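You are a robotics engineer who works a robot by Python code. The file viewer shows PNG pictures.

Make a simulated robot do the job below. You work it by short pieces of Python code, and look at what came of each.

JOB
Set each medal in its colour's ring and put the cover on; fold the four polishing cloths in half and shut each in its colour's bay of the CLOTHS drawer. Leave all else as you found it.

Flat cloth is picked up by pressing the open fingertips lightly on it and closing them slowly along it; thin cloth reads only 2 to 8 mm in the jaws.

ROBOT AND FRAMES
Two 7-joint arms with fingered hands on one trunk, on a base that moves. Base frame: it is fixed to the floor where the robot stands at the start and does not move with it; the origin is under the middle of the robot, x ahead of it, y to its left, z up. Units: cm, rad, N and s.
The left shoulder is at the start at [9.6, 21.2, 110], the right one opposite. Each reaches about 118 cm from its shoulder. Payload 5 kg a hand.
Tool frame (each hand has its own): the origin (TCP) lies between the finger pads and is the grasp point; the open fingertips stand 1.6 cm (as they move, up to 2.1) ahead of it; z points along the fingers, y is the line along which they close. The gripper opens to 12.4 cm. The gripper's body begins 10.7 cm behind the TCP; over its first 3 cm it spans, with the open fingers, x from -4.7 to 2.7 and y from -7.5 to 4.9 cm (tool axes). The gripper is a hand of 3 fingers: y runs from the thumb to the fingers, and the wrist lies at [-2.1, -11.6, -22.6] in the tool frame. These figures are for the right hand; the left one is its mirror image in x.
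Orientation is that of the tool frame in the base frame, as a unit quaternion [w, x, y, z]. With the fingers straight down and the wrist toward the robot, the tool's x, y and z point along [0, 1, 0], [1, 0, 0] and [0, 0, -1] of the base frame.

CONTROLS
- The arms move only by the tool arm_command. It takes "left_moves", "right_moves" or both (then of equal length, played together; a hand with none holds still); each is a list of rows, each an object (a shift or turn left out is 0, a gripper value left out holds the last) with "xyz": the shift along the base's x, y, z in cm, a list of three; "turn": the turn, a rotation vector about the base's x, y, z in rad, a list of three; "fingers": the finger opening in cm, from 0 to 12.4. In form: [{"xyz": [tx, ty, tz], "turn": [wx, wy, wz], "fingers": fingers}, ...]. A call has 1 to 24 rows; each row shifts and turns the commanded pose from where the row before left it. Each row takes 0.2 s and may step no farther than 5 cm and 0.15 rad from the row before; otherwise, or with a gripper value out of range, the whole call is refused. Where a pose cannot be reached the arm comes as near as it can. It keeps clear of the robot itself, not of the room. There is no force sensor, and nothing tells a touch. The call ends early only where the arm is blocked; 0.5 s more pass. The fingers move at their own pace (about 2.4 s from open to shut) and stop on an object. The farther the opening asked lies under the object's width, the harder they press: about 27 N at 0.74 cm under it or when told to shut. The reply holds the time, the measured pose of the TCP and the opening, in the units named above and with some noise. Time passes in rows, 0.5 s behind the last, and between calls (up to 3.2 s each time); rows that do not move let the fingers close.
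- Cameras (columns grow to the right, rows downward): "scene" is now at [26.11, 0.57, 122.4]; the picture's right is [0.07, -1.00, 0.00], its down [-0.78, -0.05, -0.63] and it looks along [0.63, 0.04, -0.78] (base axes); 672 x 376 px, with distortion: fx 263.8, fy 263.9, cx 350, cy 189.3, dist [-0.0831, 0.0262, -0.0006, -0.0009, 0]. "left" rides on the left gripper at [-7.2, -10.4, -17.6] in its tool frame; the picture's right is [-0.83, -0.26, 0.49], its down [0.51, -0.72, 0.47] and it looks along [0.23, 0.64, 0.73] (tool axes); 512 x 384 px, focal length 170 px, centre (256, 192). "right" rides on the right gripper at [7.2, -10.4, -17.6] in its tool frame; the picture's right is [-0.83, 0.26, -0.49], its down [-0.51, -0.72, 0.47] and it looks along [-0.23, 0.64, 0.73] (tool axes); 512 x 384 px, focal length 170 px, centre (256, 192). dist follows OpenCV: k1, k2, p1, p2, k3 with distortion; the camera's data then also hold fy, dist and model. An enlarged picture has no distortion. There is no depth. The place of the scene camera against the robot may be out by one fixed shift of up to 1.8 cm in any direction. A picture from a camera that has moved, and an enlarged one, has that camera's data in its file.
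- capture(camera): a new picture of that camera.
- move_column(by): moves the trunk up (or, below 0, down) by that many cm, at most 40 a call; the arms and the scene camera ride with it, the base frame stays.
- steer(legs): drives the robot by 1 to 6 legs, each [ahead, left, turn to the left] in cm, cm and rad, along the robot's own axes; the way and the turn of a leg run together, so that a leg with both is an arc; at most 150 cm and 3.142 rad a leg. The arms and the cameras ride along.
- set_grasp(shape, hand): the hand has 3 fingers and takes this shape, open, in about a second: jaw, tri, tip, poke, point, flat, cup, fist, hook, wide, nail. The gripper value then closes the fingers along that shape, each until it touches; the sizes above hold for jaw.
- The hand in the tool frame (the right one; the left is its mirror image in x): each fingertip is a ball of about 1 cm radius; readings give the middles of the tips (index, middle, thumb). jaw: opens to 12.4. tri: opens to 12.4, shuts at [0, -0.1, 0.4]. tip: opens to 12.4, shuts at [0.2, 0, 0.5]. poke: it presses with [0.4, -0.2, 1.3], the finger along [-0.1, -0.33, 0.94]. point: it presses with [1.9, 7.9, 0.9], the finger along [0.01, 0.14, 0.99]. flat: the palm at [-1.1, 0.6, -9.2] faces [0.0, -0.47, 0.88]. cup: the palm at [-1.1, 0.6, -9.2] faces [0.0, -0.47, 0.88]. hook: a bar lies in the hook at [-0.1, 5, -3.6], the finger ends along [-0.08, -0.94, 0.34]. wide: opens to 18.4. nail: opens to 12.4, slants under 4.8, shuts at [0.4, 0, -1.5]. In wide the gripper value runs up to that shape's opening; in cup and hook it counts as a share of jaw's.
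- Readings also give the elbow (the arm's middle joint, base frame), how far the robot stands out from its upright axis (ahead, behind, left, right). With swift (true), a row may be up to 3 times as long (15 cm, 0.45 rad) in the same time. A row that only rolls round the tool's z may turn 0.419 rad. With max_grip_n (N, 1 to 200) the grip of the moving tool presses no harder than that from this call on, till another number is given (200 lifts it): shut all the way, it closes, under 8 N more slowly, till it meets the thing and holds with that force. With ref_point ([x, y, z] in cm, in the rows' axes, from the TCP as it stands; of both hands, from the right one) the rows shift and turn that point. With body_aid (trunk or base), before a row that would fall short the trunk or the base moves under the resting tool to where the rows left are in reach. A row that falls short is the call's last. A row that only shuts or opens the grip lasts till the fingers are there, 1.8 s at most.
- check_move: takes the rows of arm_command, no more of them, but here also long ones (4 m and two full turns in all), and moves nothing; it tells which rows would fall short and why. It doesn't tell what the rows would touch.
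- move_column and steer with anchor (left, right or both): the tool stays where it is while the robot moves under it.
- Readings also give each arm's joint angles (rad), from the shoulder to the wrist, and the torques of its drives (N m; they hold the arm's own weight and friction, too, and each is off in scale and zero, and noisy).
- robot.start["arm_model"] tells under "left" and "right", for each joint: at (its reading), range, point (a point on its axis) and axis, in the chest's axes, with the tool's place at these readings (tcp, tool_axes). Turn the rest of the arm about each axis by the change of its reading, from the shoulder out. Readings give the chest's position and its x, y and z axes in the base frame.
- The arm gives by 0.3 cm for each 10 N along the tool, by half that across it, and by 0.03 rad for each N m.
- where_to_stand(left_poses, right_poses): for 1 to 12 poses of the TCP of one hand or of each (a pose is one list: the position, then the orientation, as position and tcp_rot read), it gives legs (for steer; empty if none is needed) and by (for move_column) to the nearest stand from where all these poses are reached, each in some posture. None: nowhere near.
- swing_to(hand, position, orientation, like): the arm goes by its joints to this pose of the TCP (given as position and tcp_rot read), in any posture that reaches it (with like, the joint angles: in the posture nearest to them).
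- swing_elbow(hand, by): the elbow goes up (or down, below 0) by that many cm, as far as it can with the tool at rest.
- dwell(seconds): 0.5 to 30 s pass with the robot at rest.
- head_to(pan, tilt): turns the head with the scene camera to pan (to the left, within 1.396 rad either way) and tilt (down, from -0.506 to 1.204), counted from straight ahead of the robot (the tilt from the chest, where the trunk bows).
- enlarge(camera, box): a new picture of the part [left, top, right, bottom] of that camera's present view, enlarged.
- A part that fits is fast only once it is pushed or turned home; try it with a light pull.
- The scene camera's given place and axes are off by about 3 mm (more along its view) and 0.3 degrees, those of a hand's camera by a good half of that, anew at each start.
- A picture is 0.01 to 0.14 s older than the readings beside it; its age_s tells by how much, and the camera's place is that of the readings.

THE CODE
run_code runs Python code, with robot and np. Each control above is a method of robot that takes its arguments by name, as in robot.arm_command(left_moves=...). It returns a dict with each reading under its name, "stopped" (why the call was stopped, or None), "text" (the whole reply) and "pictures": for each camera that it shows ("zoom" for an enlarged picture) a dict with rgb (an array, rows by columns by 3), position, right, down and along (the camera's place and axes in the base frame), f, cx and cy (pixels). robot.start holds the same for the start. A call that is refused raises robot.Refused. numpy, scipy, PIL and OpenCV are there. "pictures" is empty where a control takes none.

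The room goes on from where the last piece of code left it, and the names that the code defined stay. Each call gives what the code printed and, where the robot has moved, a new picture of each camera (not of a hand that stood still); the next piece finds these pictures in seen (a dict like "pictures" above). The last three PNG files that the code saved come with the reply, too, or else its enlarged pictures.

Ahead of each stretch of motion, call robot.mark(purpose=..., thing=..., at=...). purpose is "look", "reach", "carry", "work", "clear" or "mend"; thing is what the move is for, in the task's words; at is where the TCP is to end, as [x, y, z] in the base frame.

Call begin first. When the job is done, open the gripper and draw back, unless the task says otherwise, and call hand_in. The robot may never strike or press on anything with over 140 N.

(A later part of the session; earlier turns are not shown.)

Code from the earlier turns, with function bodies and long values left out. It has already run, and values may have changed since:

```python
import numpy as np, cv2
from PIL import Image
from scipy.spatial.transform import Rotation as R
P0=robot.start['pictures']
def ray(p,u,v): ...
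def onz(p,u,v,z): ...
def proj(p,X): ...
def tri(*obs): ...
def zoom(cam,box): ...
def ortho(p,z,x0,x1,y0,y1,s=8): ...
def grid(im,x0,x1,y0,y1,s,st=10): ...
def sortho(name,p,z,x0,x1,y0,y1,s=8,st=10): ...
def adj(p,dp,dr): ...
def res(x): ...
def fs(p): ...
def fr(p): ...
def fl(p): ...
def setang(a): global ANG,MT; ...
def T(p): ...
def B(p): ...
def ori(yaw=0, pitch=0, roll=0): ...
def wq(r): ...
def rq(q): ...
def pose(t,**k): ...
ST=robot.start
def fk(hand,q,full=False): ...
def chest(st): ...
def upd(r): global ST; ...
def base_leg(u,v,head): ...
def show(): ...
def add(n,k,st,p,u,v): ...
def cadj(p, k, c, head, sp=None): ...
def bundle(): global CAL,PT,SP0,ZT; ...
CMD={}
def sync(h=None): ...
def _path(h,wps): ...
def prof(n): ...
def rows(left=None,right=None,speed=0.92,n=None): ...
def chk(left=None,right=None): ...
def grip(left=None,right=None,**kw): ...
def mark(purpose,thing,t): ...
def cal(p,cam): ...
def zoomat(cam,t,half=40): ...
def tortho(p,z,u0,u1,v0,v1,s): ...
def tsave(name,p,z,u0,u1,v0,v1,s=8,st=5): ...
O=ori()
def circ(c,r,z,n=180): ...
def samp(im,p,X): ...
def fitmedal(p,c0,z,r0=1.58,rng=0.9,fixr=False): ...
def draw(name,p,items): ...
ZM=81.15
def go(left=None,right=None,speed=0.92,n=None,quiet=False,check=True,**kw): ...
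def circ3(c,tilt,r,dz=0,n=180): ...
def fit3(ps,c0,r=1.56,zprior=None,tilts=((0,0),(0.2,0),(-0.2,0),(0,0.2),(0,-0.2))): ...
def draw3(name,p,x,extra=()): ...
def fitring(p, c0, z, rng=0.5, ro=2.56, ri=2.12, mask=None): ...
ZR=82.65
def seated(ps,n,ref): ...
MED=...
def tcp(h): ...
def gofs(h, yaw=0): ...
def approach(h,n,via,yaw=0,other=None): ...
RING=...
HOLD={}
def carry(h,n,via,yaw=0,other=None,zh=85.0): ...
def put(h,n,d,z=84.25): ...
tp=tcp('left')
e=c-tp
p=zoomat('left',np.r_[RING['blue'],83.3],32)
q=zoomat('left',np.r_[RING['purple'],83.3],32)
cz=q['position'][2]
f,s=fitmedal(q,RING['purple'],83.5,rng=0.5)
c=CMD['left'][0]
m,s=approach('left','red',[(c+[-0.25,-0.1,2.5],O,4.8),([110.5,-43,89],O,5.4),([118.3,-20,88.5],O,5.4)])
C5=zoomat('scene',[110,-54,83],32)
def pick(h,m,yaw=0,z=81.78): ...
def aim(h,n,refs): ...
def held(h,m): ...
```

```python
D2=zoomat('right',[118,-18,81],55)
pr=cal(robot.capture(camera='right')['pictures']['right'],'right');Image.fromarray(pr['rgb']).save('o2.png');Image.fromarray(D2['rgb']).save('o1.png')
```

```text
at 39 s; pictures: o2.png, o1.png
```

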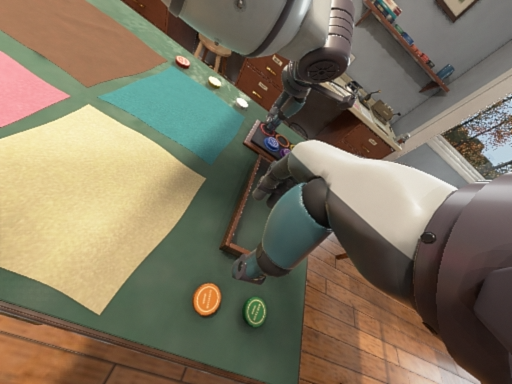

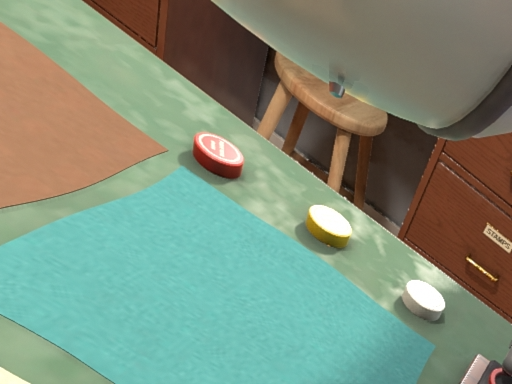

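```python
def approach(h,n,via,yaw=0,other=None,purpose='reach'):
    t=np.r_[MED[n],0]-gofs(h,yaw);Oy=ori(yaw)
    mark(purpose,n+' medal',t+[0,0,81.6])
    go(**{h:via+[(t+[0,0,85.2],Oy,5.4),(t+[0,0,82.7],Oy,5.4)]},**(other or {}))
    p=zoomat(h,np.r_[MED[n],81.15],32);m,s=fitmedal(p,MED[n],ZM,r0=1.56,fixr=True,rng=0.8);print(n,m,s,ST[h+'_fingertips'])
    draw('o1.png',p,[(m,1.56,ZM),(m,1.95,ZM-0.1)])
    return m[:2],s
def pick(h,m,yaw=0,z=81.55,f=15):
    t=np.r_[m,z]-gofs(h,yaw);e=CMD[h][0]-tcp(h)
    go(**{h:[(t+e*[0.5,0.5,0],None,4.8)]},n=3)
    grip(**{h:0},max_grip_n=f)
MED['red']=[119.75,-13.5]
c=CMD['left'][0]
m,s=approach('left','red',[(c+[0.5,2,2],O,1.5),([118.3,-22,87.5],O,5.4)],purpose='mend')
if s>0.6:
    pick('left',m);held('left',m)
```

```text
left 10 rows -> [119.56 -13.98  82.56] err [-0.19 -0.18 -0.14] [ 0.002 -0.003 -0.005] w 5.34 elb [ 72.  13. 109.]
red [119.773 -13.518   1.579] 0.83 [[-0.88, 3.65, 0.41], [1.59, 3.6, 0.39], [0.01, -3.77, 0.38]]
left 3 rows -> [119.74 -13.87  81.67] err [-0.12 -0.14  0.12] [ 0.001 -0.002 -0.005] w 4.41 elb [ 72.  13. 109.]
left w 3.67 [[-0.8, 2.61, 0.5], [1.61, 2.69, 0.26], [0.03, -2.4, 0.22]] [119.92 -13.93  81.47]
held at [ 0.39  0.42 -0.32] 0.52
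at 44 s; pictures: scene, left, o1.png, o2.png
```

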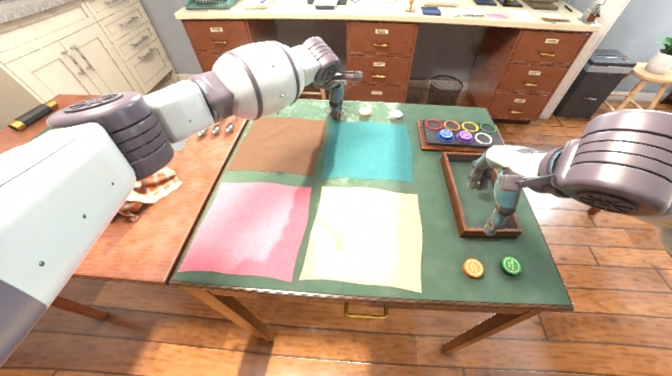

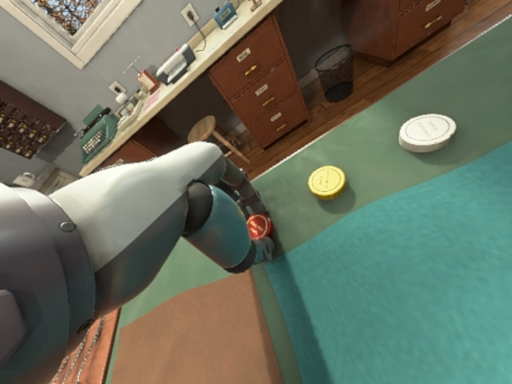

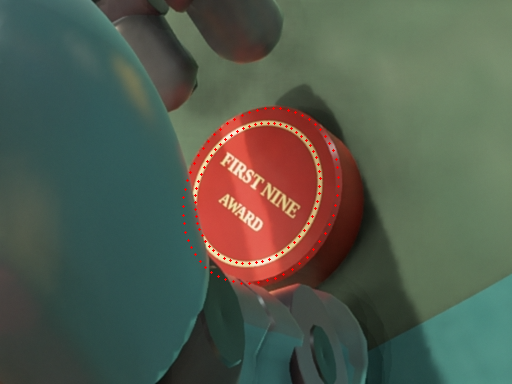

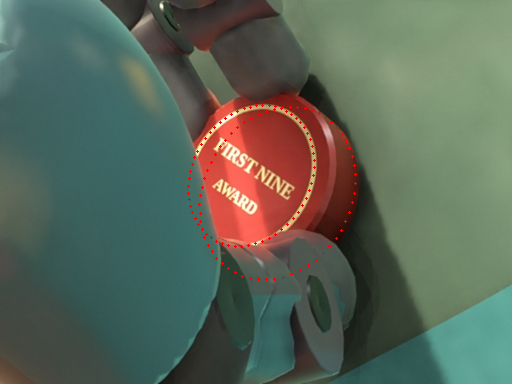

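```python
def carry(h,n,via,yaw=0,other=None,zh=84.8):
    Oy=ori(yaw);o=T(Oy.apply(HOLD[h]));t=np.r_[RING[n]-o[:2],0];mark('carry',n+' medal',t+[0,0,84.2])
    c=CMD[h][0];d=np.array(via[0][0])-c;d[2]=0;d/=np.linalg.norm(d)
    go(**{h:[(c+[0,0,1.5],),(c+d*1.5+[0,0,4],)]},n=4);print(ST[h+'_fingertips'])
    if ST[h+'_grip_width']<2.3: print('LOST');return False
    go(**{h:via+[(t+[0,0,zh+1.8],Oy),(t+[0,0,zh],Oy)]},**(other or {}));return True
if carry('left','red',[([119,-22,87],O),([114.5,-40,87.5],O)]):
    d,zc=aim('left','red',['orange','yellow','red'])
```

```text
left 4 rows -> [119.63 -15.16  85.35] err [-0.08  0.06 -0.2 ] [ 0.005 -0.004 -0.004] w 3.2 elb [ 72.  13. 111.]
[[-0.85, 2.61, 0.54], [1.47, 2.62, 0.59], [-0.04, -2.44, 0.33]]
left 9 rows -> [112.82 -45.87  84.6 ] err [-0.2   0.01 -0.2 ] [ 0.005 -0.004 -0.004] w 3.16 elb [ 75.  -8. 110.]
 ring orange (array([113.5 , -45.64]), 0.98)
 ring yellow (array([113.47, -45.62]), 0.98)
 ring red (array([113.53, -45.63]), 0.34)
medal [113.235 -45.588] 0.48 expected [113.21 -45.45  84.28] ring [113.49 -45.63] shift [ 0.25 -0.04] [[-0.85, 2.61, 0.54], [1.47, 2.62, 0.59], [-0.04, -2.44, 0.33]]
at 48 s; pictures: scene, left, o1.png
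```

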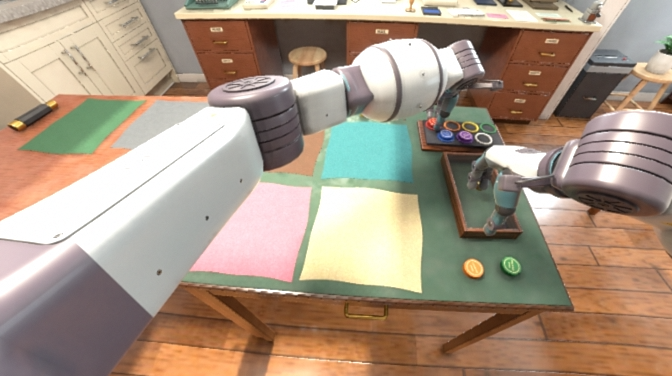

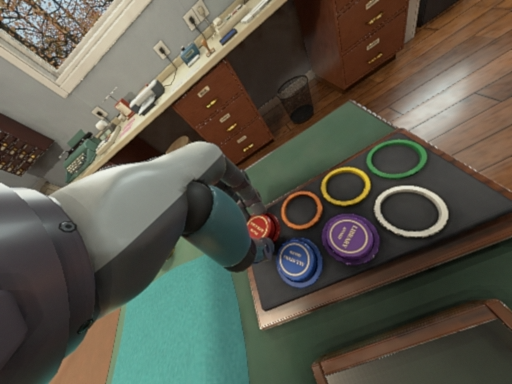

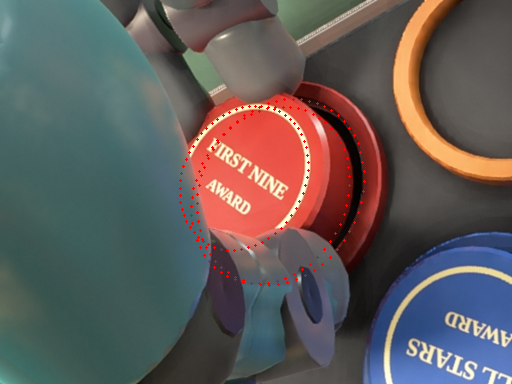

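```python
go(left=[(CMD['left'][0]+[0.30,0.03,-0.15],),(CMD['left'][0]+[0.32,0.04,-0.55],)],n=3)
d,zc=aim('left','red',['orange','yellow']);print(ST['left_joint torques'])
```

```text
left 3 rows -> [113.35 -45.89  84.38] err [ 0.01 -0.05  0.13] [ 0.003 -0.008 -0.005] w 3.17 elb [ 75.  -9. 110.]
 ring orange (array([113.35, -45.63]), 0.98)
 ring yellow (array([113.33, -45.62]), 0.99)
medal [113.332 -45.739] 0.48 expected [113.74 -45.47  84.06] ring [113.34 -45.62] shift [0.01 0.11] [[-0.85, 2.61, 0.54], [1.58, 2.53, 0.36], [-0.04, -2.44, 0.33]]
[53.08, -2.15, 12.08, 1.65, -0.32, 0.2, 0.11]
at 49 s; pictures: scene, left, o1.png
```

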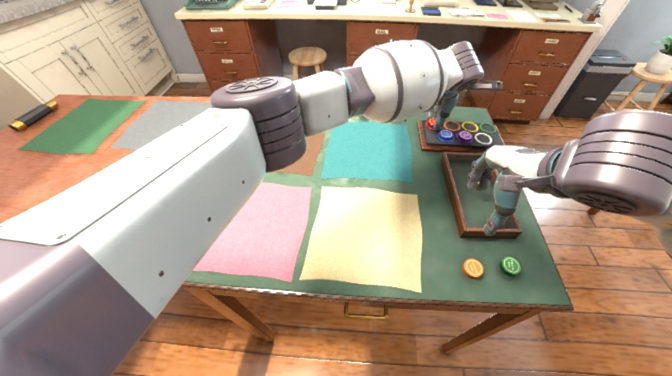

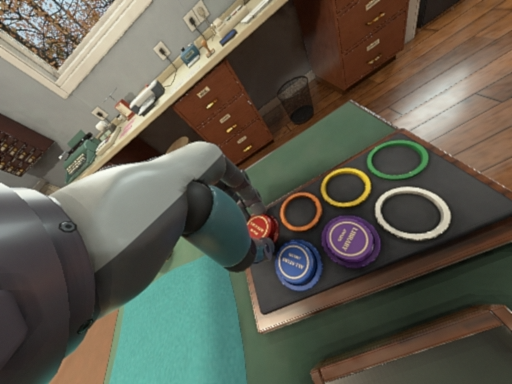

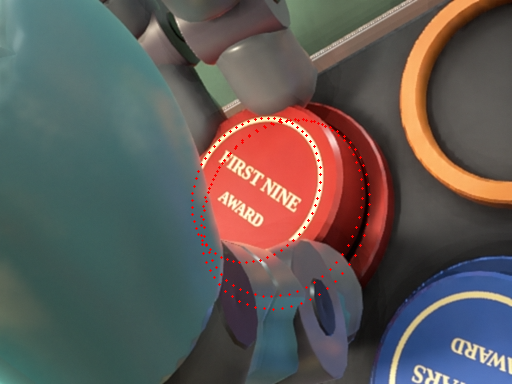

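```python
CO={}
for h in('left','right'):
    Ms=[];os=[]
    for st,P in((robot.start,P0),):
        p=P[h];Rt=rq(st[h+'_tcp_rot']).as_matrix();Cm=np.array([p['right'],p['down'],p['along']]).T
        CO[h]=(Rt.T@Cm,Rt.T@(p['position']-np.array(st[h+'_position'])))
    print(CO[h][1].round(2))
def now(h):
    p=robot.capture(camera=h)['pictures'][h];Cm=np.array([p['right'],p['down'],p['along']]).T
    Rt=Cm@np.linalg.inv(CO[h][0]);return T(p['position']-Rt@CO[h][1]),R.from_matrix(Rt)
print(now('left')[0].round(2),tcp('left').round(2),CMD['left'][0].round(2))
def aim(h,n,refs):
    tp,rt=now(h);o=T(rt.apply(HOLD[h]));c=tp+o
    p=zoomat(h,c+[0,0,-0.8],32);m,s=fitmedal(p,c,c[2],r0=1.56,fixr=True,rng=0.5)
    est=[]
    for rf in refs:
        q=zoomat(h,np.r_[RING[rf],ZR],34);f,sc=fitring(q,RING[rf],ZR);est.append((f+RING[n]-RING[rf],sc));print(' ring',rf,est[-1])
    w=np.array([e[1] for e in est])**3;rc=(np.array([e[0] for e in est])*w[:,None]).sum(0)/w.sum()
    print('tcp',tp.round(2),'cmd',CMD[h][0].round(2),'medal',m[:2],s,'expected',c.round(2),'ring',rc.round(2),'shift',(rc-m[:2]).round(2),ST[h+'_fingertips'])
    draw('o1.png',p,[(m,1.56,c[2]),(m,1.97,c[2]-1.12),(rc,2.12,ZR)])
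    return rc-m[:2],c[2]
def held(h,m):
    tp,rt=now(h);p=zoomat(h,np.r_[m,81.15],32);f,s=fitmedal(p,m,ZM,r0=1.56,fixr=True,rng=0.7)
    o=np.r_[f[:2],ZM]-tp;HOLD[h]=rt.inv().apply(B(o));print('held at',o.round(2),s,tp.round(2))
    draw('o2.png',p,[(f,1.56,ZM),(f,1.97,ZM-1.12)])
d,zc=aim('left','red',['orange','yellow'])
```

```text
[ -7.28 -10.39 -17.69]
[  7.23 -10.49 -17.44]
[113.08 -45.98  84.28] [113.35 -45.89  84.38] [113.33 -45.84  84.25]
 ring orange (array([113.35, -45.63]), 0.98)
 ring yellow (array([113.33, -45.62]), 0.98)
tcp [113.08 -45.98  84.28] cmd [113.33 -45.84  84.25] medal [113.407 -45.709] 0.49 expected [113.47 -45.56  83.96] ring [113.34 -45.62] shift [-0.07  0.08] [[-0.85, 2.61, 0.54], [1.58, 2.53, 0.36], [-0.04, -2.44, 0.33]]
at 49 s; pictures: o1.png
```

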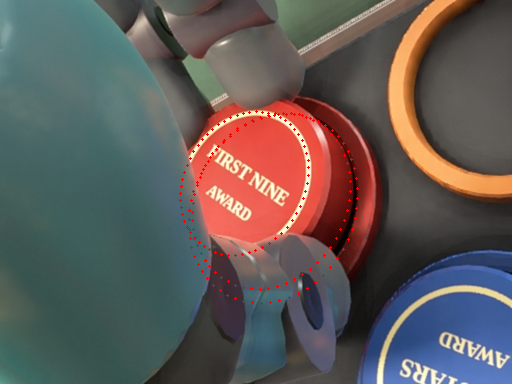

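```python
for h,sg in(('left',-1),('right',1)):CO[h]=(CO[h][0],np.array([sg*7.2,-10.4,-17.6]))
go(left=[(CMD['left'][0]+[0.0,0.16,-0.2],)],n=2)
p=zoomat('left',np.r_[RING['red'],83.3],32);Image.fromarray(p['rgb']).save('o1.png')
mark('clear','red medal',tcp('left'));grip(left=4.5)
p=zoomat('left',np.r_[RING['red'],83.3],32);Image.fromarray(p['rgb']).save('o2.png')
q=zoomat('left',np.r_[RING['orange'],ZR],34);seated([(p,q,'orange')],'red','orange')
C5=zoomat('scene',[112,-47,83],32);Image.fromarray(C5['rgb'][120:260,240:420]).resize((900,700),Image.BICUBIC).save('o3.png')
```

```text
left 2 rows -> [113.34 -45.86  84.34] err [ 0.01 -0.19  0.29] [ 0.004 -0.007 -0.006] w 3.21 elb [ 75.  -9. 110.]
left w 4.48 [[-0.7, 3.21, 0.54], [1.61, 3.41, 0.47], [0.01, -3.31, 0.43]] [113.16 -45.63  84.03]
red offset if seated [0.1  0.08] 0.98 0.73
at 51 s; pictures: scene, left, o1.png, o2.png, o3.png
```

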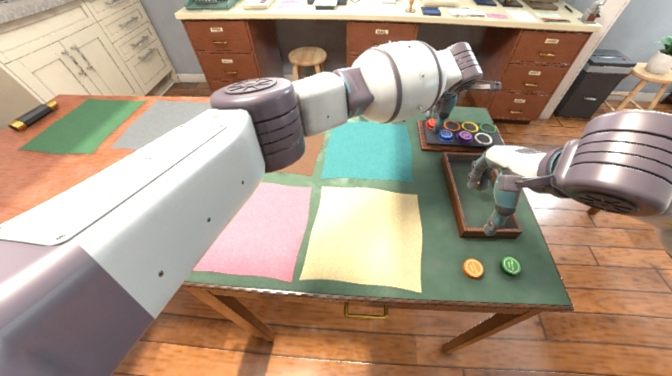

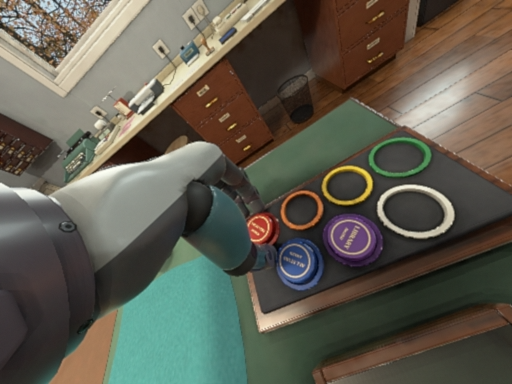

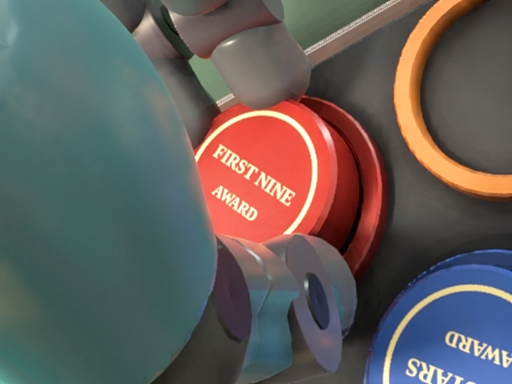

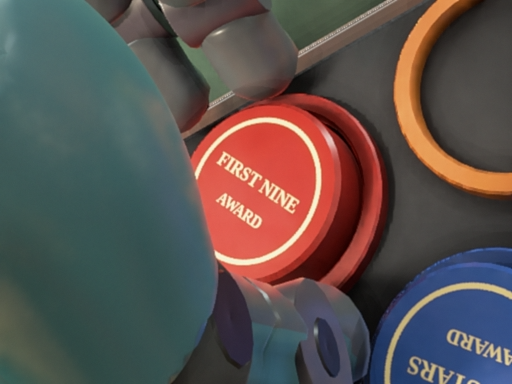

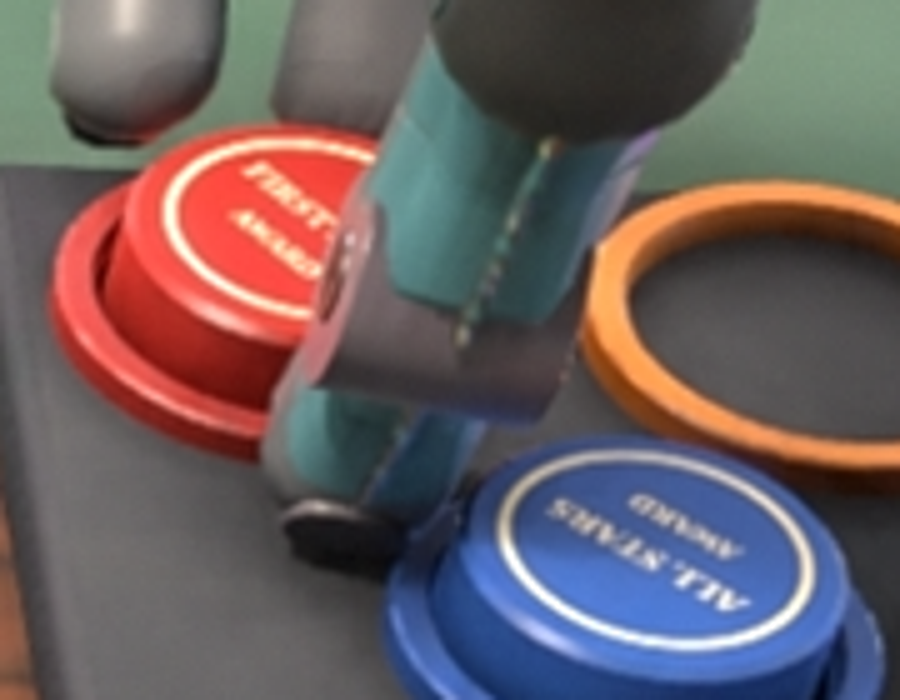

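```python
c=CMD['left'][0]
mark('clear','red medal',[92,0,100])
sync('right');CMD['right'][2]=9.1
YW=0.72
t=np.r_[MED['orange'],0]-gofs('right',YW)
mark('reach','orange medal',t+[0,0,81.6])
go(left=[(c+[0,0,2.5],O,4.6),([110,-36,92],O),([92,0,100],O,5)],
   right=[([74.2,-47.4,91.5],ori(0.3),8),([72,-47.6,89],ori(0.58),6.5),(t+[0.3,0,85],ori(YW),5.4),(t+[0,0,82.7],ori(YW),5.4)])
p=zoomat('right',np.r_[MED['orange'],81.15],32);m,s=fitmedal(p,MED['orange'],ZM,rng=0.8);print(m,s,ST['right_fingertips'],now('right')[0])
draw('o1.png',p,[(m,1.56,ZM),(m,1.95,ZM-0.1)]);show()
C5=zoomat('scene',[110,-54,83],32);Image.fromarray(C5['rgb']).save('o2.png')
```

```text
left 14 rows -> [ 9.174e+01 -7.000e-02  9.982e+01] err [-0.26 -0.07 -0.18] [ 0.003 -0.005 -0.005] w 4.89 elb [ 54.  38. 117.]
right 14 rows -> [ 66.86 -47.89  82.71] err [-0.25  0.08  0.01] [ 0.003  0.    -0.003] w 5.24 elb [ 35. -93. 115.]
[ 67.129 -48.083   1.539] 0.84 [[0.81, 3.61, 0.51], [-1.52, 3.67, 0.46], [0.01, -3.79, 0.43]] [ 66.72419935 -47.87896642  82.5428406 ]
left T [ 9.174e+01 -7.000e-02  9.982e+01] rot [ 0.003 -0.005 -0.005] w 4.89 elb [ 54.  38. 117.] q [1.871, 1.072, -1.3, 2.107, 0.976, -1.351, 1.037]
right T [ 66.86 -47.89  82.71] rot [ 0.003 -0.001  0.717] w 5.24 elb [ 35. -93. 115.] q [1.079, 1.459, -1.03, 2.48, -2.272, 0.768, -2.681]
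base [ 20.58 -24.14] 0.005 chest [ 26.8 -24.2 122.4] t 54.3
at 54 s; pictures: scene, right, left, o1.png, o2.png
```

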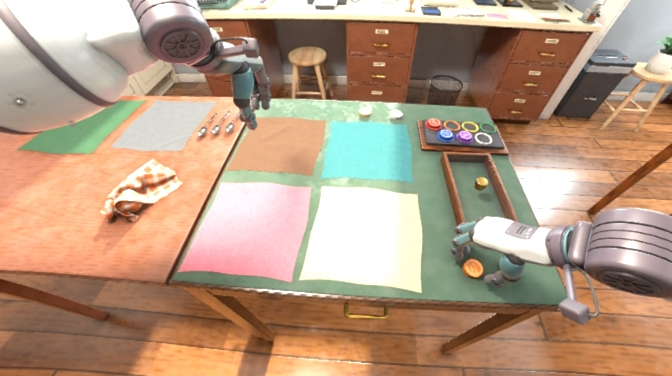

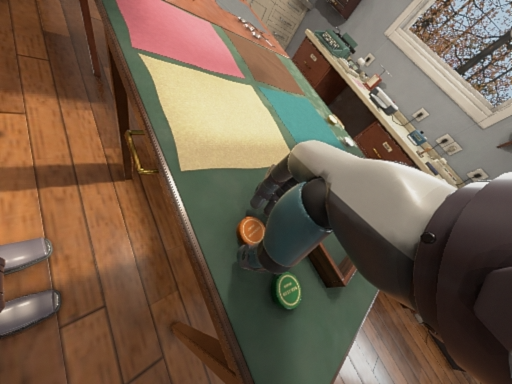

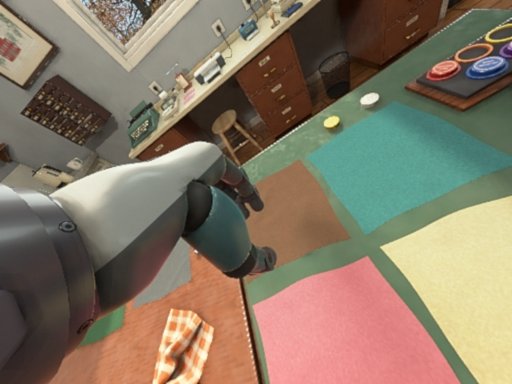

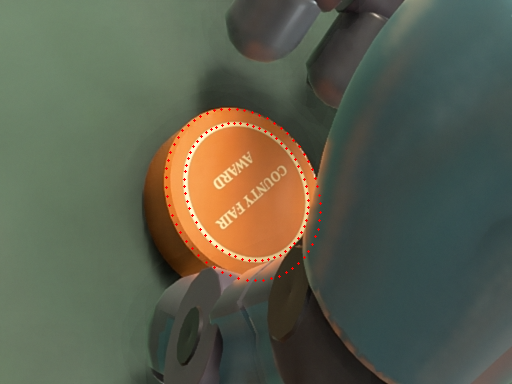

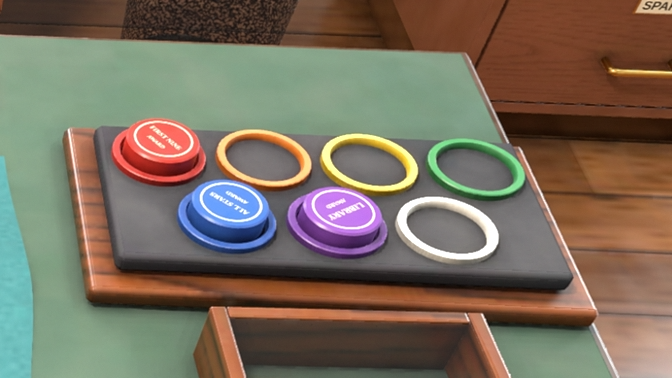

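```python
f,s=fitmedal(p,MED['orange'],80.92,rng=0.6);print(f,s)
m=f[:2];print(ST['right_joint torques'])
pick('right',m,yaw=YW,z=81.45);print(ST['right_joint torques'],now('right')[0])
p=zoomat('right',np.r_[m,81.15],32);print(fitmedal(p,m,80.92,rng=0.6))
C5=zoomat('scene',np.r_[m,81.5],32);Image.fromarray(p['rgb']).save('o1.png');Image.fromarray(C5['rgb']).save('o2.png')
```

```text
[ 67.286 -48.065   1.557] 0.84
[17.63, 19.95, 13.3, 4.62, -0.25, -1.33, 0.04]
right 3 rows -> [ 67.14 -47.7   81.62] err [-0.07  0.18  0.17] [ 0.003  0.    -0.003] w 4.79 elb [ 35. -92. 115.]
right w 4.19 [[0.76, 3.02, 0.5], [-1.48, 2.82, 0.49], [-0.04, -3.11, 0.25]] [ 66.88 -47.87  81.53]
[16.04, 20.32, 11.33, 4.16, -0.12, -0.78, -0.05] [ 66.88588977 -47.85330867  81.49921808]
(array([ 67.49 , -48.091,   1.565]), np.float64(0.53))
at 56 s; pictures: scene, right, o1.png, o2.png
```

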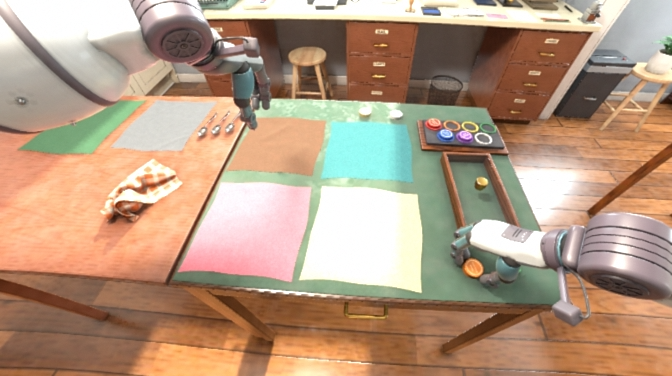

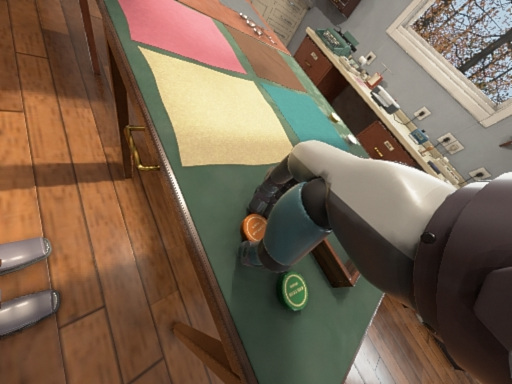

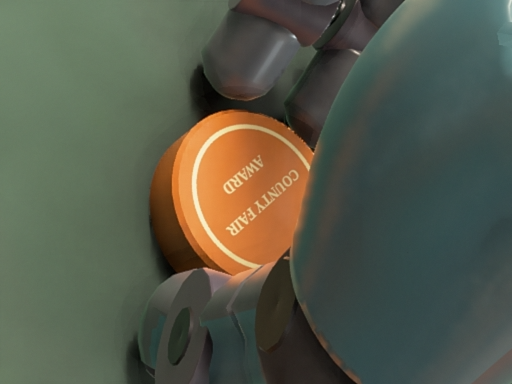

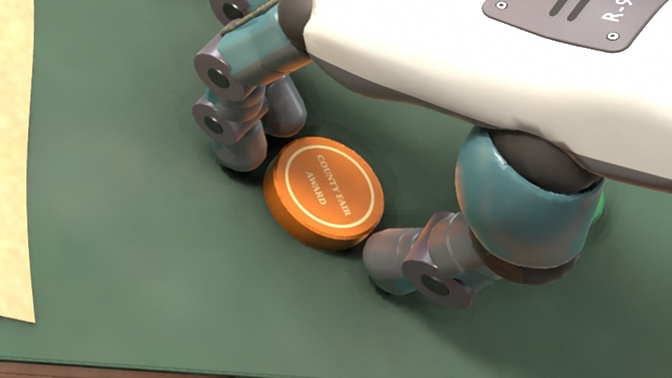

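```python
ZMs={'left':81.15,'right':80.92};ZRs={'left':82.65,'right':82.42}
def held(h,m):
    zm=ZMs[h];tp,rt=now(h);p=zoomat(h,np.r_[m,zm],32);f,s=fitmedal(p,m,zm,r0=1.56,fixr=True,rng=0.7)
    o=np.r_[f[:2],zm]-tp;HOLD[h]=rt.inv().apply(B(o));print('held at',o.round(2),s,tp.round(2),ST[h+'_fingertips'])
    draw('o2.png',p,[(f,1.56,zm),(f,1.97,zm-1.12)])
def aim(h,n,refs):
    ZR=ZRs[h];tp,rt=now(h);o=T(rt.apply(HOLD[h]));c=tp+o
    p=zoomat(h,c+[0,0,-0.8],32);m,s=fitmedal(p,c,c[2],r0=1.56,fixr=True,rng=0.5)
    est=[]
    for rf in refs:
        q=zoomat(h,np.r_[RING[rf],ZR],34);f,sc=fitring(q,RING[rf],ZR,rng=0.7);est.append((f+RING[n]-RING[rf],sc));print(' ring',rf,est[-1])
    w=np.array([e[1] for e in est])**3;rc=(np.array([e[0] for e in est])*w[:,None]).sum(0)/w.sum()
    print('tcp',tp.round(2),'cmd',CMD[h][0].round(2),'medal',m[:2],s,'expected',c.round(2),'ring',rc.round(2),'shift',(rc-m[:2]).round(2),ST[h+'_fingertips'])
    draw('o1.png',p,[(m,1.56,c[2]),(m,1.97,c[2]-1.12),(rc,2.12,ZR)])
    return rc-m[:2],c[2]
mark('carry','orange medal',[113.4,-51,84.2])
go(right=[(CMD['right'][0]+[0,0,0.13],)],n=1,max_grip_n=18)
held('right',m)
chk(right=[([67.5,-48,84],),([70,-48,89.5],ori(0.6)),([82,-48,92],ori(0.25)),([105,-50,90],O),([113.4,-51,85],)])
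```

```text
right 1 rows -> [ 66.97 -47.66  81.6 ] err [-0.24  0.23  0.02] [ 0.007 -0.005 -0.003] w 3.23 elb [ 35. -92. 115.]
held at [ 0.64 -0.27 -0.75] 0.45 [ 66.95 -47.78  81.67] [[0.85, 2.24, 0.58], [-1.49, 2.5, 0.48], [0.0, -3.08, 0.44]]
right every row is in reach
at 57 s; pictures: scene, right, o2.png
```

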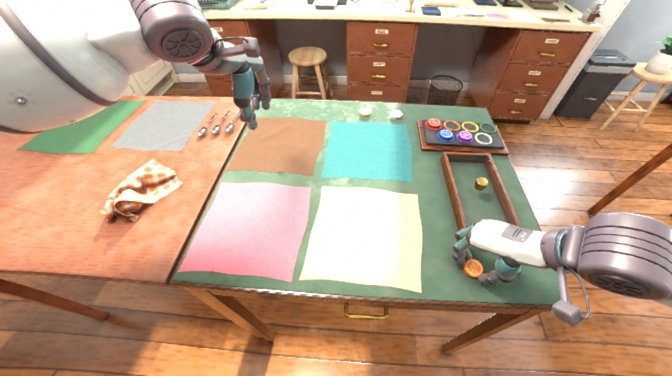

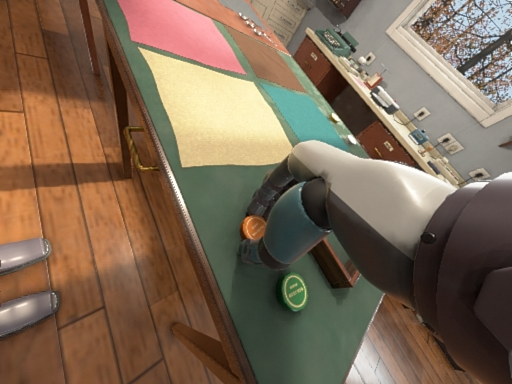

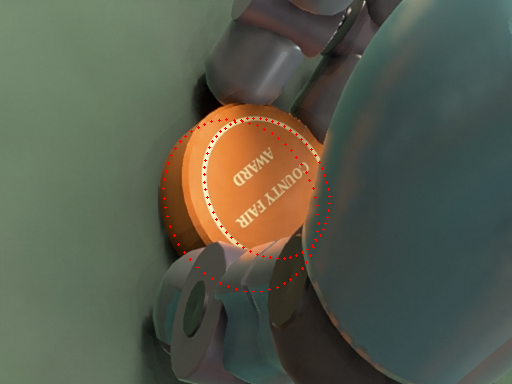

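```python
def carry(h,n,via,yaw=0,other=None,zh=84.9):
    Oy=ori(yaw);o=T(Oy.apply(HOLD[h]));t=np.r_[RING[n]-o[:2],0];mark('carry',n+' medal',t+[0,0,84.2])
    c=CMD[h][0];d=np.array(via[0][0])-c;d[2]=0;d/=np.linalg.norm(d)
    go(**{h:[(c+[0,0,1.5],),(c+d*0.8+[0,0,3.5],)]},n=3);print(ST[h+'_fingertips'])
    if ST[h+'_grip_width']<2.3: print('LOST');return False
    go(**{h:via+[(t+[0,0,zh+1.8],Oy),(t+[0,0,zh],Oy)]},**(other or {}));return True
if carry('right','orange',[([71,-48,88.5],ori(0.6)),([83,-48,90],ori(0.25)),([105,-50,89],O)]):
    d,zc=aim('right','orange',['orange','yellow'])
    C5=zoomat('scene',[112,-52,83],32);Image.fromarray(C5['rgb']).save('o2.png')
```

```text
right 3 rows -> [ 67.64 -47.68  85.1 ] err [-0.37  0.22  0.02] [ 0.003 -0.002 -0.003] w 2.84 elb [ 35. -93. 115.]
[[0.91, 2.1, 0.48], [-1.62, 2.26, 0.33], [-0.04, -2.64, 0.34]]
right 13 rows -> [112.82 -50.79  84.88] err [-0.29 -0.15 -0.02] [-0.004 -0.001 -0.004] w 2.81 elb [ 63. -74. 103.]
 ring orange (array([113.72, -51.34]), 0.37)
 ring yellow (array([113.81, -51.58]), 0.17)
tcp [112.76 -50.66  84.88] cmd [113.11 -50.63  84.9 ] medal [113.086 -51.459] 0.45 expected [113.06 -51.29  84.13] ring [113.73 -51.36] shift [0.64 0.1 ] [[0.88, 2.01, 0.48], [-1.62, 2.26, 0.33], [-0.04, -2.64, 0.34]]
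at 61 s; pictures: scene, right, o1.png, o2.png
```

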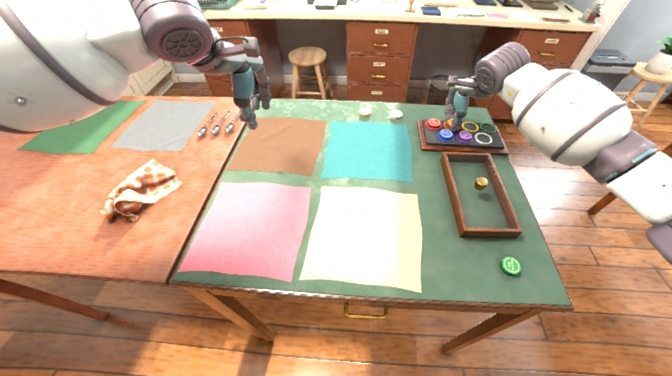

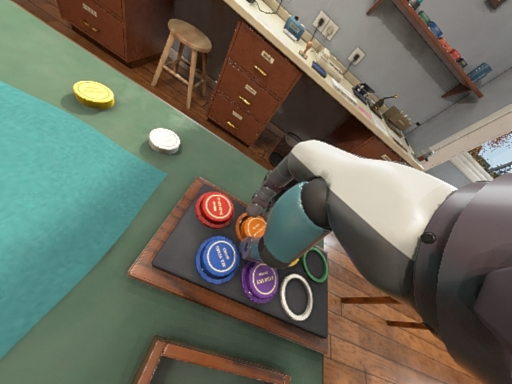

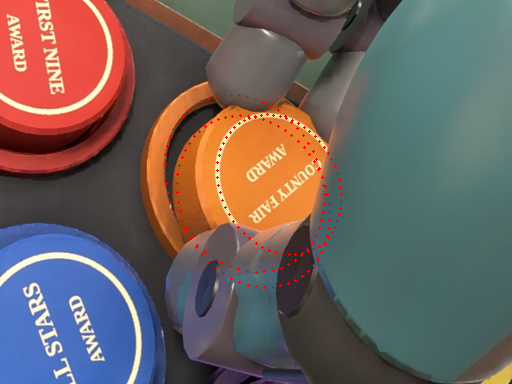

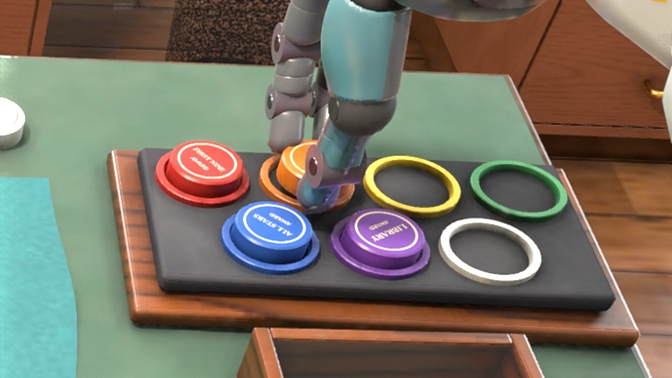

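```python
for n in('blue','red'):
    q=zoomat('right',np.r_[RING[n],83.3],32);cz=q['position'][2];f,s=fitmedal(q,RING[n],83.25,rng=0.7);print(n,f,s,'top z',round(cz-(cz-83.25)*1.56/f[2],2))
d,zc=aim('right','orange',['orange','white','green'])
def shift(h,d,dz,yaw=None,n=3):
    c,q0,_=CMD[h];q1=q0 if yaw is None else ori(yaw)
    comp=T(q0.apply(HOLD[h]))-T(q1.apply(HOLD[h]));t=c+[d[0],d[1],0]+comp*[1,1,0]
    go(**{h:[(t+[0,0,dz*0.3],q1),(t+[0,0,dz],q1)]},n=n)
shift('right',d,-0.2,yaw=0.2)
d,zc=aim('right','orange',['orange','white','green'])
```

```text
blue [108.358 -48.428   1.586] 0.97 top z 83.57
red [113.774 -45.554   1.584] 0.97 top z 83.54
 ring orange (array([113.72, -51.34]), 0.38)
 ring white (array([113.62, -51.45]), 0.98)
 ring green (array([113.66, -51.5 ]), 0.78)
tcp [112.76 -50.66  84.88] cmd [113.11 -50.63  84.9 ] medal [113.086 -51.458] 0.45 expected [113.06 -51.29  84.13] ring [113.64 -51.46] shift [ 0.55 -0.  ] [[0.88, 2.01, 0.48], [-1.62, 2.26, 0.33], [-0.04, -2.64, 0.34]]
right 3 rows -> [113.12 -50.9   84.62] err [-0.42 -0.19 -0.08] [ 0.003 -0.003 -0.001] w 2.81 elb [ 62. -75. 103.]
 ring orange (array([113.54, -51.4 ]), 0.36)
 ring white (array([113.46, -51.47]), 0.99)
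 ring green (array([113.46, -51.51]), 0.8)
tcp [113.12 -50.82  84.55] cmd [113.54 -50.71  84.7 ] medal [113.595 -51.542] 0.44 expected [113.54 -51.37  83.79] ring [113.46 -51.48] shift [-0.13  0.06] [[0.88, 2.01, 0.48], [-1.62, 2.26, 0.33], [-0.04, -2.64, 0.34]]
at 63 s; pictures: scene, right, o1.png
```

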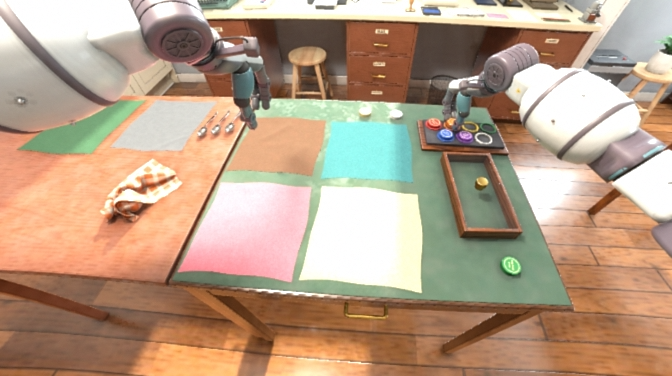

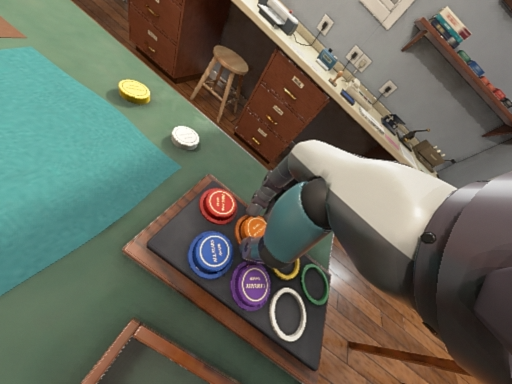

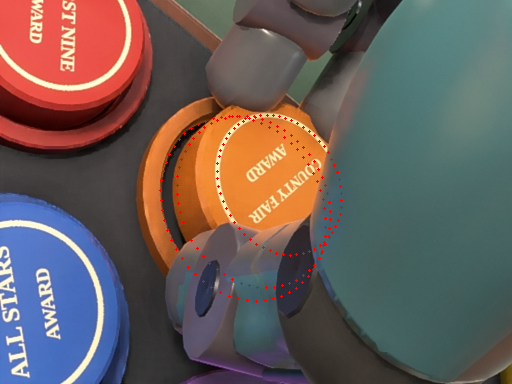

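```python
def seatz(h,ns):
    zs=[]
    for n in ns:
        q=zoomat(h,np.r_[RING[n],83.3],32);cz=q['position'][2];f,s=fitmedal(q,RING[n],83.45,rng=0.7)
        if s>0.75:zs.append(cz-(cz-83.45)*1.56/f[2])
        print(n,f,s)
    print('seated z',np.round(zs,2));ZRs[h]=np.mean(zs)-0.8
seatz('right',['blue','red','purple'])
d,zc=aim('right','orange',['orange','white','green']);print(ZRs,ST['right_joint torques'])
```

```text
blue [108.176 -48.443   1.566] 0.96
red [113.526 -45.625   1.562] 0.95
purple [107.952 -54.297   1.557] 0.93
seated z [83.52 83.47 83.41]
 ring orange (array([113.39, -51.37]), 0.34)
 ring white (array([113.37, -51.29]), 0.98)
 ring green (array([113.3, -51.3]), 0.78)
tcp [113.12 -50.82  84.55] cmd [113.54 -50.71  84.7 ] medal [113.595 -51.543] 0.44 expected [113.54 -51.37  83.79] ring [113.35 -51.3 ] shift [-0.25  0.25] [[0.88, 2.01, 0.48], [-1.62, 2.26, 0.33], [-0.04, -2.64, 0.34]]
{'left': 82.65, 'right': np.float64(82.66986591573726)} [47.19, 7.36, 17.81, 6.02, -0.24, -1.68, 0.07]
at 63 s; pictures: o1.png
```

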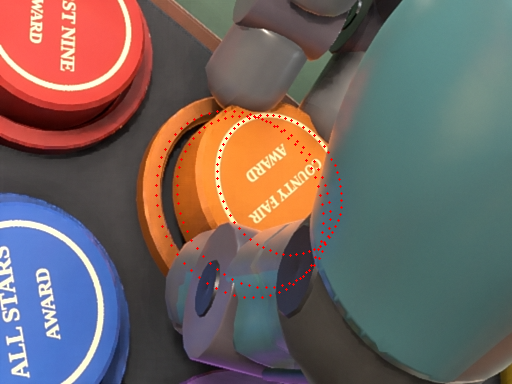

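```python
shift('right',[-0.18,0.15],-0.3)
seatz('right',['blue','red']);d,zc=aim('right','orange',['orange','white']);print(ST['right_joint torques'])
```

```text
right 3 rows -> [113.05 -50.53  84.44] err [-0.31  0.03  0.04] [ 0.003 -0.003 -0.001] w 2.82 elb [ 62. -74. 103.]
blue [108.27  -48.459   1.568] 0.96
red [113.619 -45.622   1.563] 0.96
seated z [83.54 83.49]
 ring orange (array([113.35, -51.31]), 0.23)
 ring white (array([113.48, -51.3 ]), 0.98)
tcp [112.9  -50.64  84.42] cmd [113.36 -50.56  84.4 ] medal [113.427 -51.379] 0.45 expected [113.32 -51.19  83.66] ring [113.48 -51.3 ] shift [0.05 0.08] [[0.88, 2.01, 0.48], [-1.57, 2.49, 0.34], [-0.04, -2.64, 0.34]]
[43.79, 5.83, 15.26, 5.15, 0.21, -1.12, 0.02]
at 63 s; pictures: scene, o1.png
```

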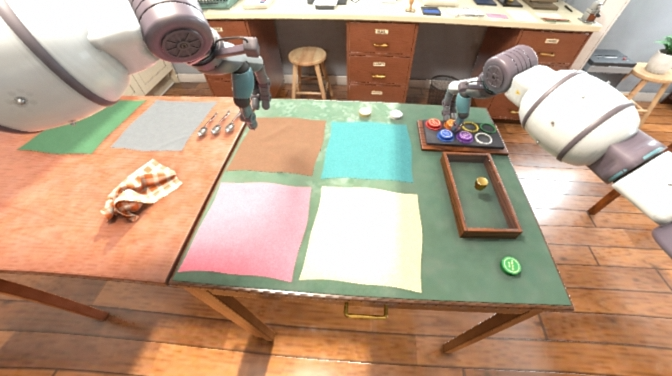

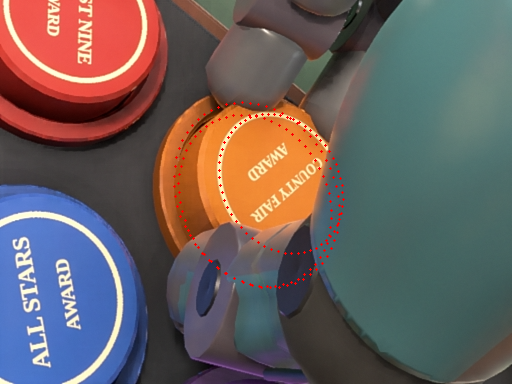

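```python
def release(h,n,ref,w=4.2):
    mark('clear',n+' medal',tcp(h));grip(**{h:w})
    p=zoomat(h,np.r_[RING[n],83.3],32);Image.fromarray(p['rgb']).save('o2.png')
    C5=zoomat('scene',np.r_[RING[n],83],32);u,v=proj(C5,B(np.r_[RING[n],83]))[0].astype(int)
    Image.fromarray(C5['rgb'][v-70:v+70,u-90:u+90]).resize((720,560),Image.BICUBIC).save('o3.png')
    print(fit3([p,C5],np.r_[RING[n],83.5]))
release('right','orange','white')
```

```text
right w 4.46 [[0.93, 3.17, 0.47], [-1.55, 3.22, 0.49], [0.01, -3.17, 0.3]] [112.97 -50.5   84.25]
(array([ 1.13223e+02, -5.12980e+01,  8.39400e+01,  3.80000e-02,
        1.36000e-01]), np.float64(0.637))
at 65 s; pictures: scene, right, o2.png, o3.png
```

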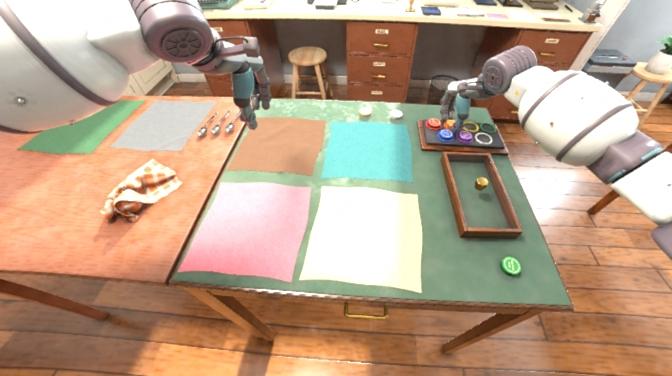

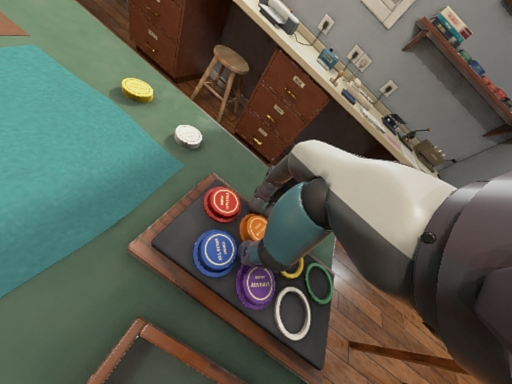

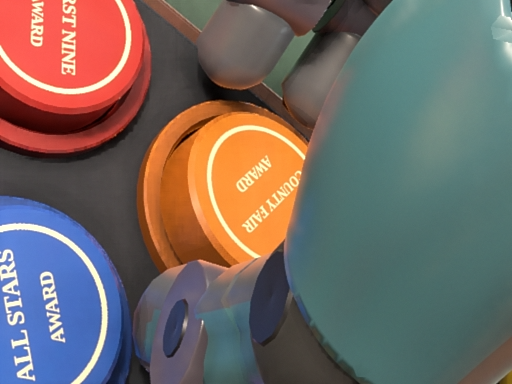

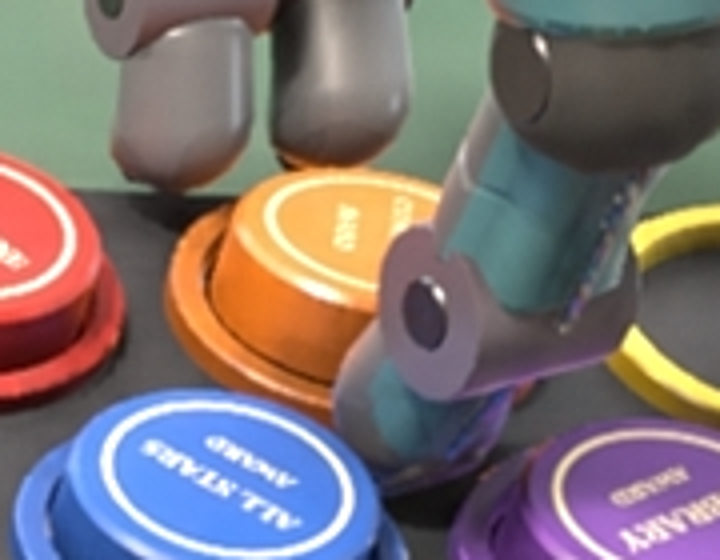

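```python
mark('mend','orange medal',tcp('right')+[0.85,0,0.1])
go(right=[(CMD['right'][0]+[0.85,-0.03,0.08],)],n=4)
def look(h,n):
    p=zoomat(h,np.r_[RING[n],83.3],32);Image.fromarray(p['rgb']).save('o2.png')
    C5=zoomat('scene',np.r_[RING[n],83],32);u,v=proj(C5,B(np.r_[RING[n],83]))[0].astype(int)
    Image.fromarray(C5['rgb'][v-70:v+70,u-90:u+90]).resize((720,560),Image.BICUBIC).save('o3.png')
    print(fit3([p,C5],np.r_[RING[n],83.5]),ST[h+'_fingertips'])
look('right','orange')
```

```text
right 4 rows -> [113.89 -50.59  84.39] err [-0.31 -0.   -0.09] [ 0.003 -0.    -0.001] w 4.42 elb [ 63. -73. 103.]
(array([ 1.13568e+02, -5.13290e+01,  8.36680e+01,  3.00000e-03,
       -1.00000e-03]), np.float64(0.631)) [[0.93, 3.17, 0.47], [-1.44, 3.11, 0.49], [-0.06, -3.27, 0.27]]
at 66 s; pictures: scene, right, o2.png, o3.png
```

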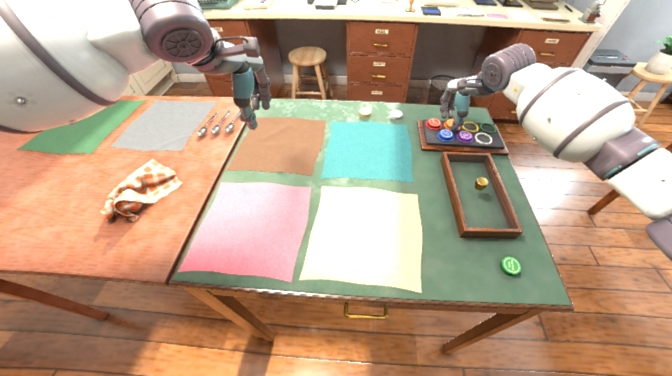

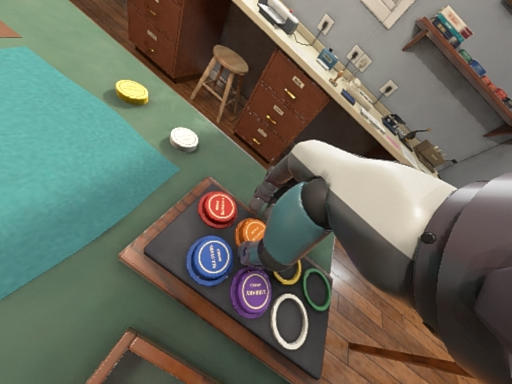

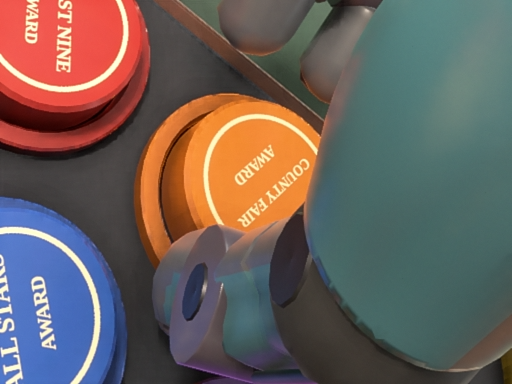

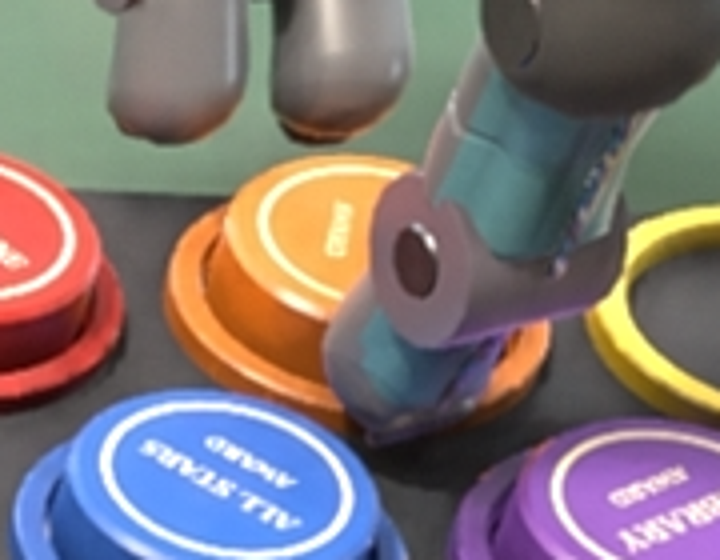

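```python
def gofs(h,yaw=0): return R.from_rotvec([0,0,yaw]).apply([0.0,0.3 if h=='left' else -0.25,0])
def approach(h,n,via,yaw=0,other=None,purpose='reach'):
    t=np.r_[MED[n],0]-gofs(h,yaw)+[0.25,0,0];Oy=ori(yaw)
    mark(purpose,n+' medal',t+[0,0,81.6])
    go(**{h:via+[(t+[0,0,85.2],Oy,5.4),(t+[0,0,82.8],Oy,5.4)]},**(other or {}))
    p=zoomat(h,np.r_[MED[n],81.15],32);m,s=fitmedal(p,MED[n],ZM,rng=0.8);print(n,m,s,ST[h+'_fingertips'],now(h)[0].round(2))
    draw('o1.png',p,[(m,1.56,ZM),(m,1.95,ZM-0.1)])
    return m[:2],s,p
c=CMD['right'][0]
m,s,p=approach('right','white',[(c+[-0.3,0,2.3],None,4.6),([117,-43,87.5],O,5.4)])
C5=zoomat('scene',[110,-54,83],32);Image.fromarray(C5['rgb']).save('o2.png')
```

```text
right 7 rows -> [120.14 -33.83  82.71] err [-0.81  0.16 -0.09] [-0.002 -0.001  0.001] w 5.39 elb [ 71. -59. 103.]
white [120.987 -34.494   1.539] 0.03 [[0.91, 3.68, 0.51], [-1.48, 3.6, 0.49], [-0.04, -3.78, 0.35]] [120.21 -33.84  82.74]
at 68 s; pictures: scene, right, o1.png, o2.png
```

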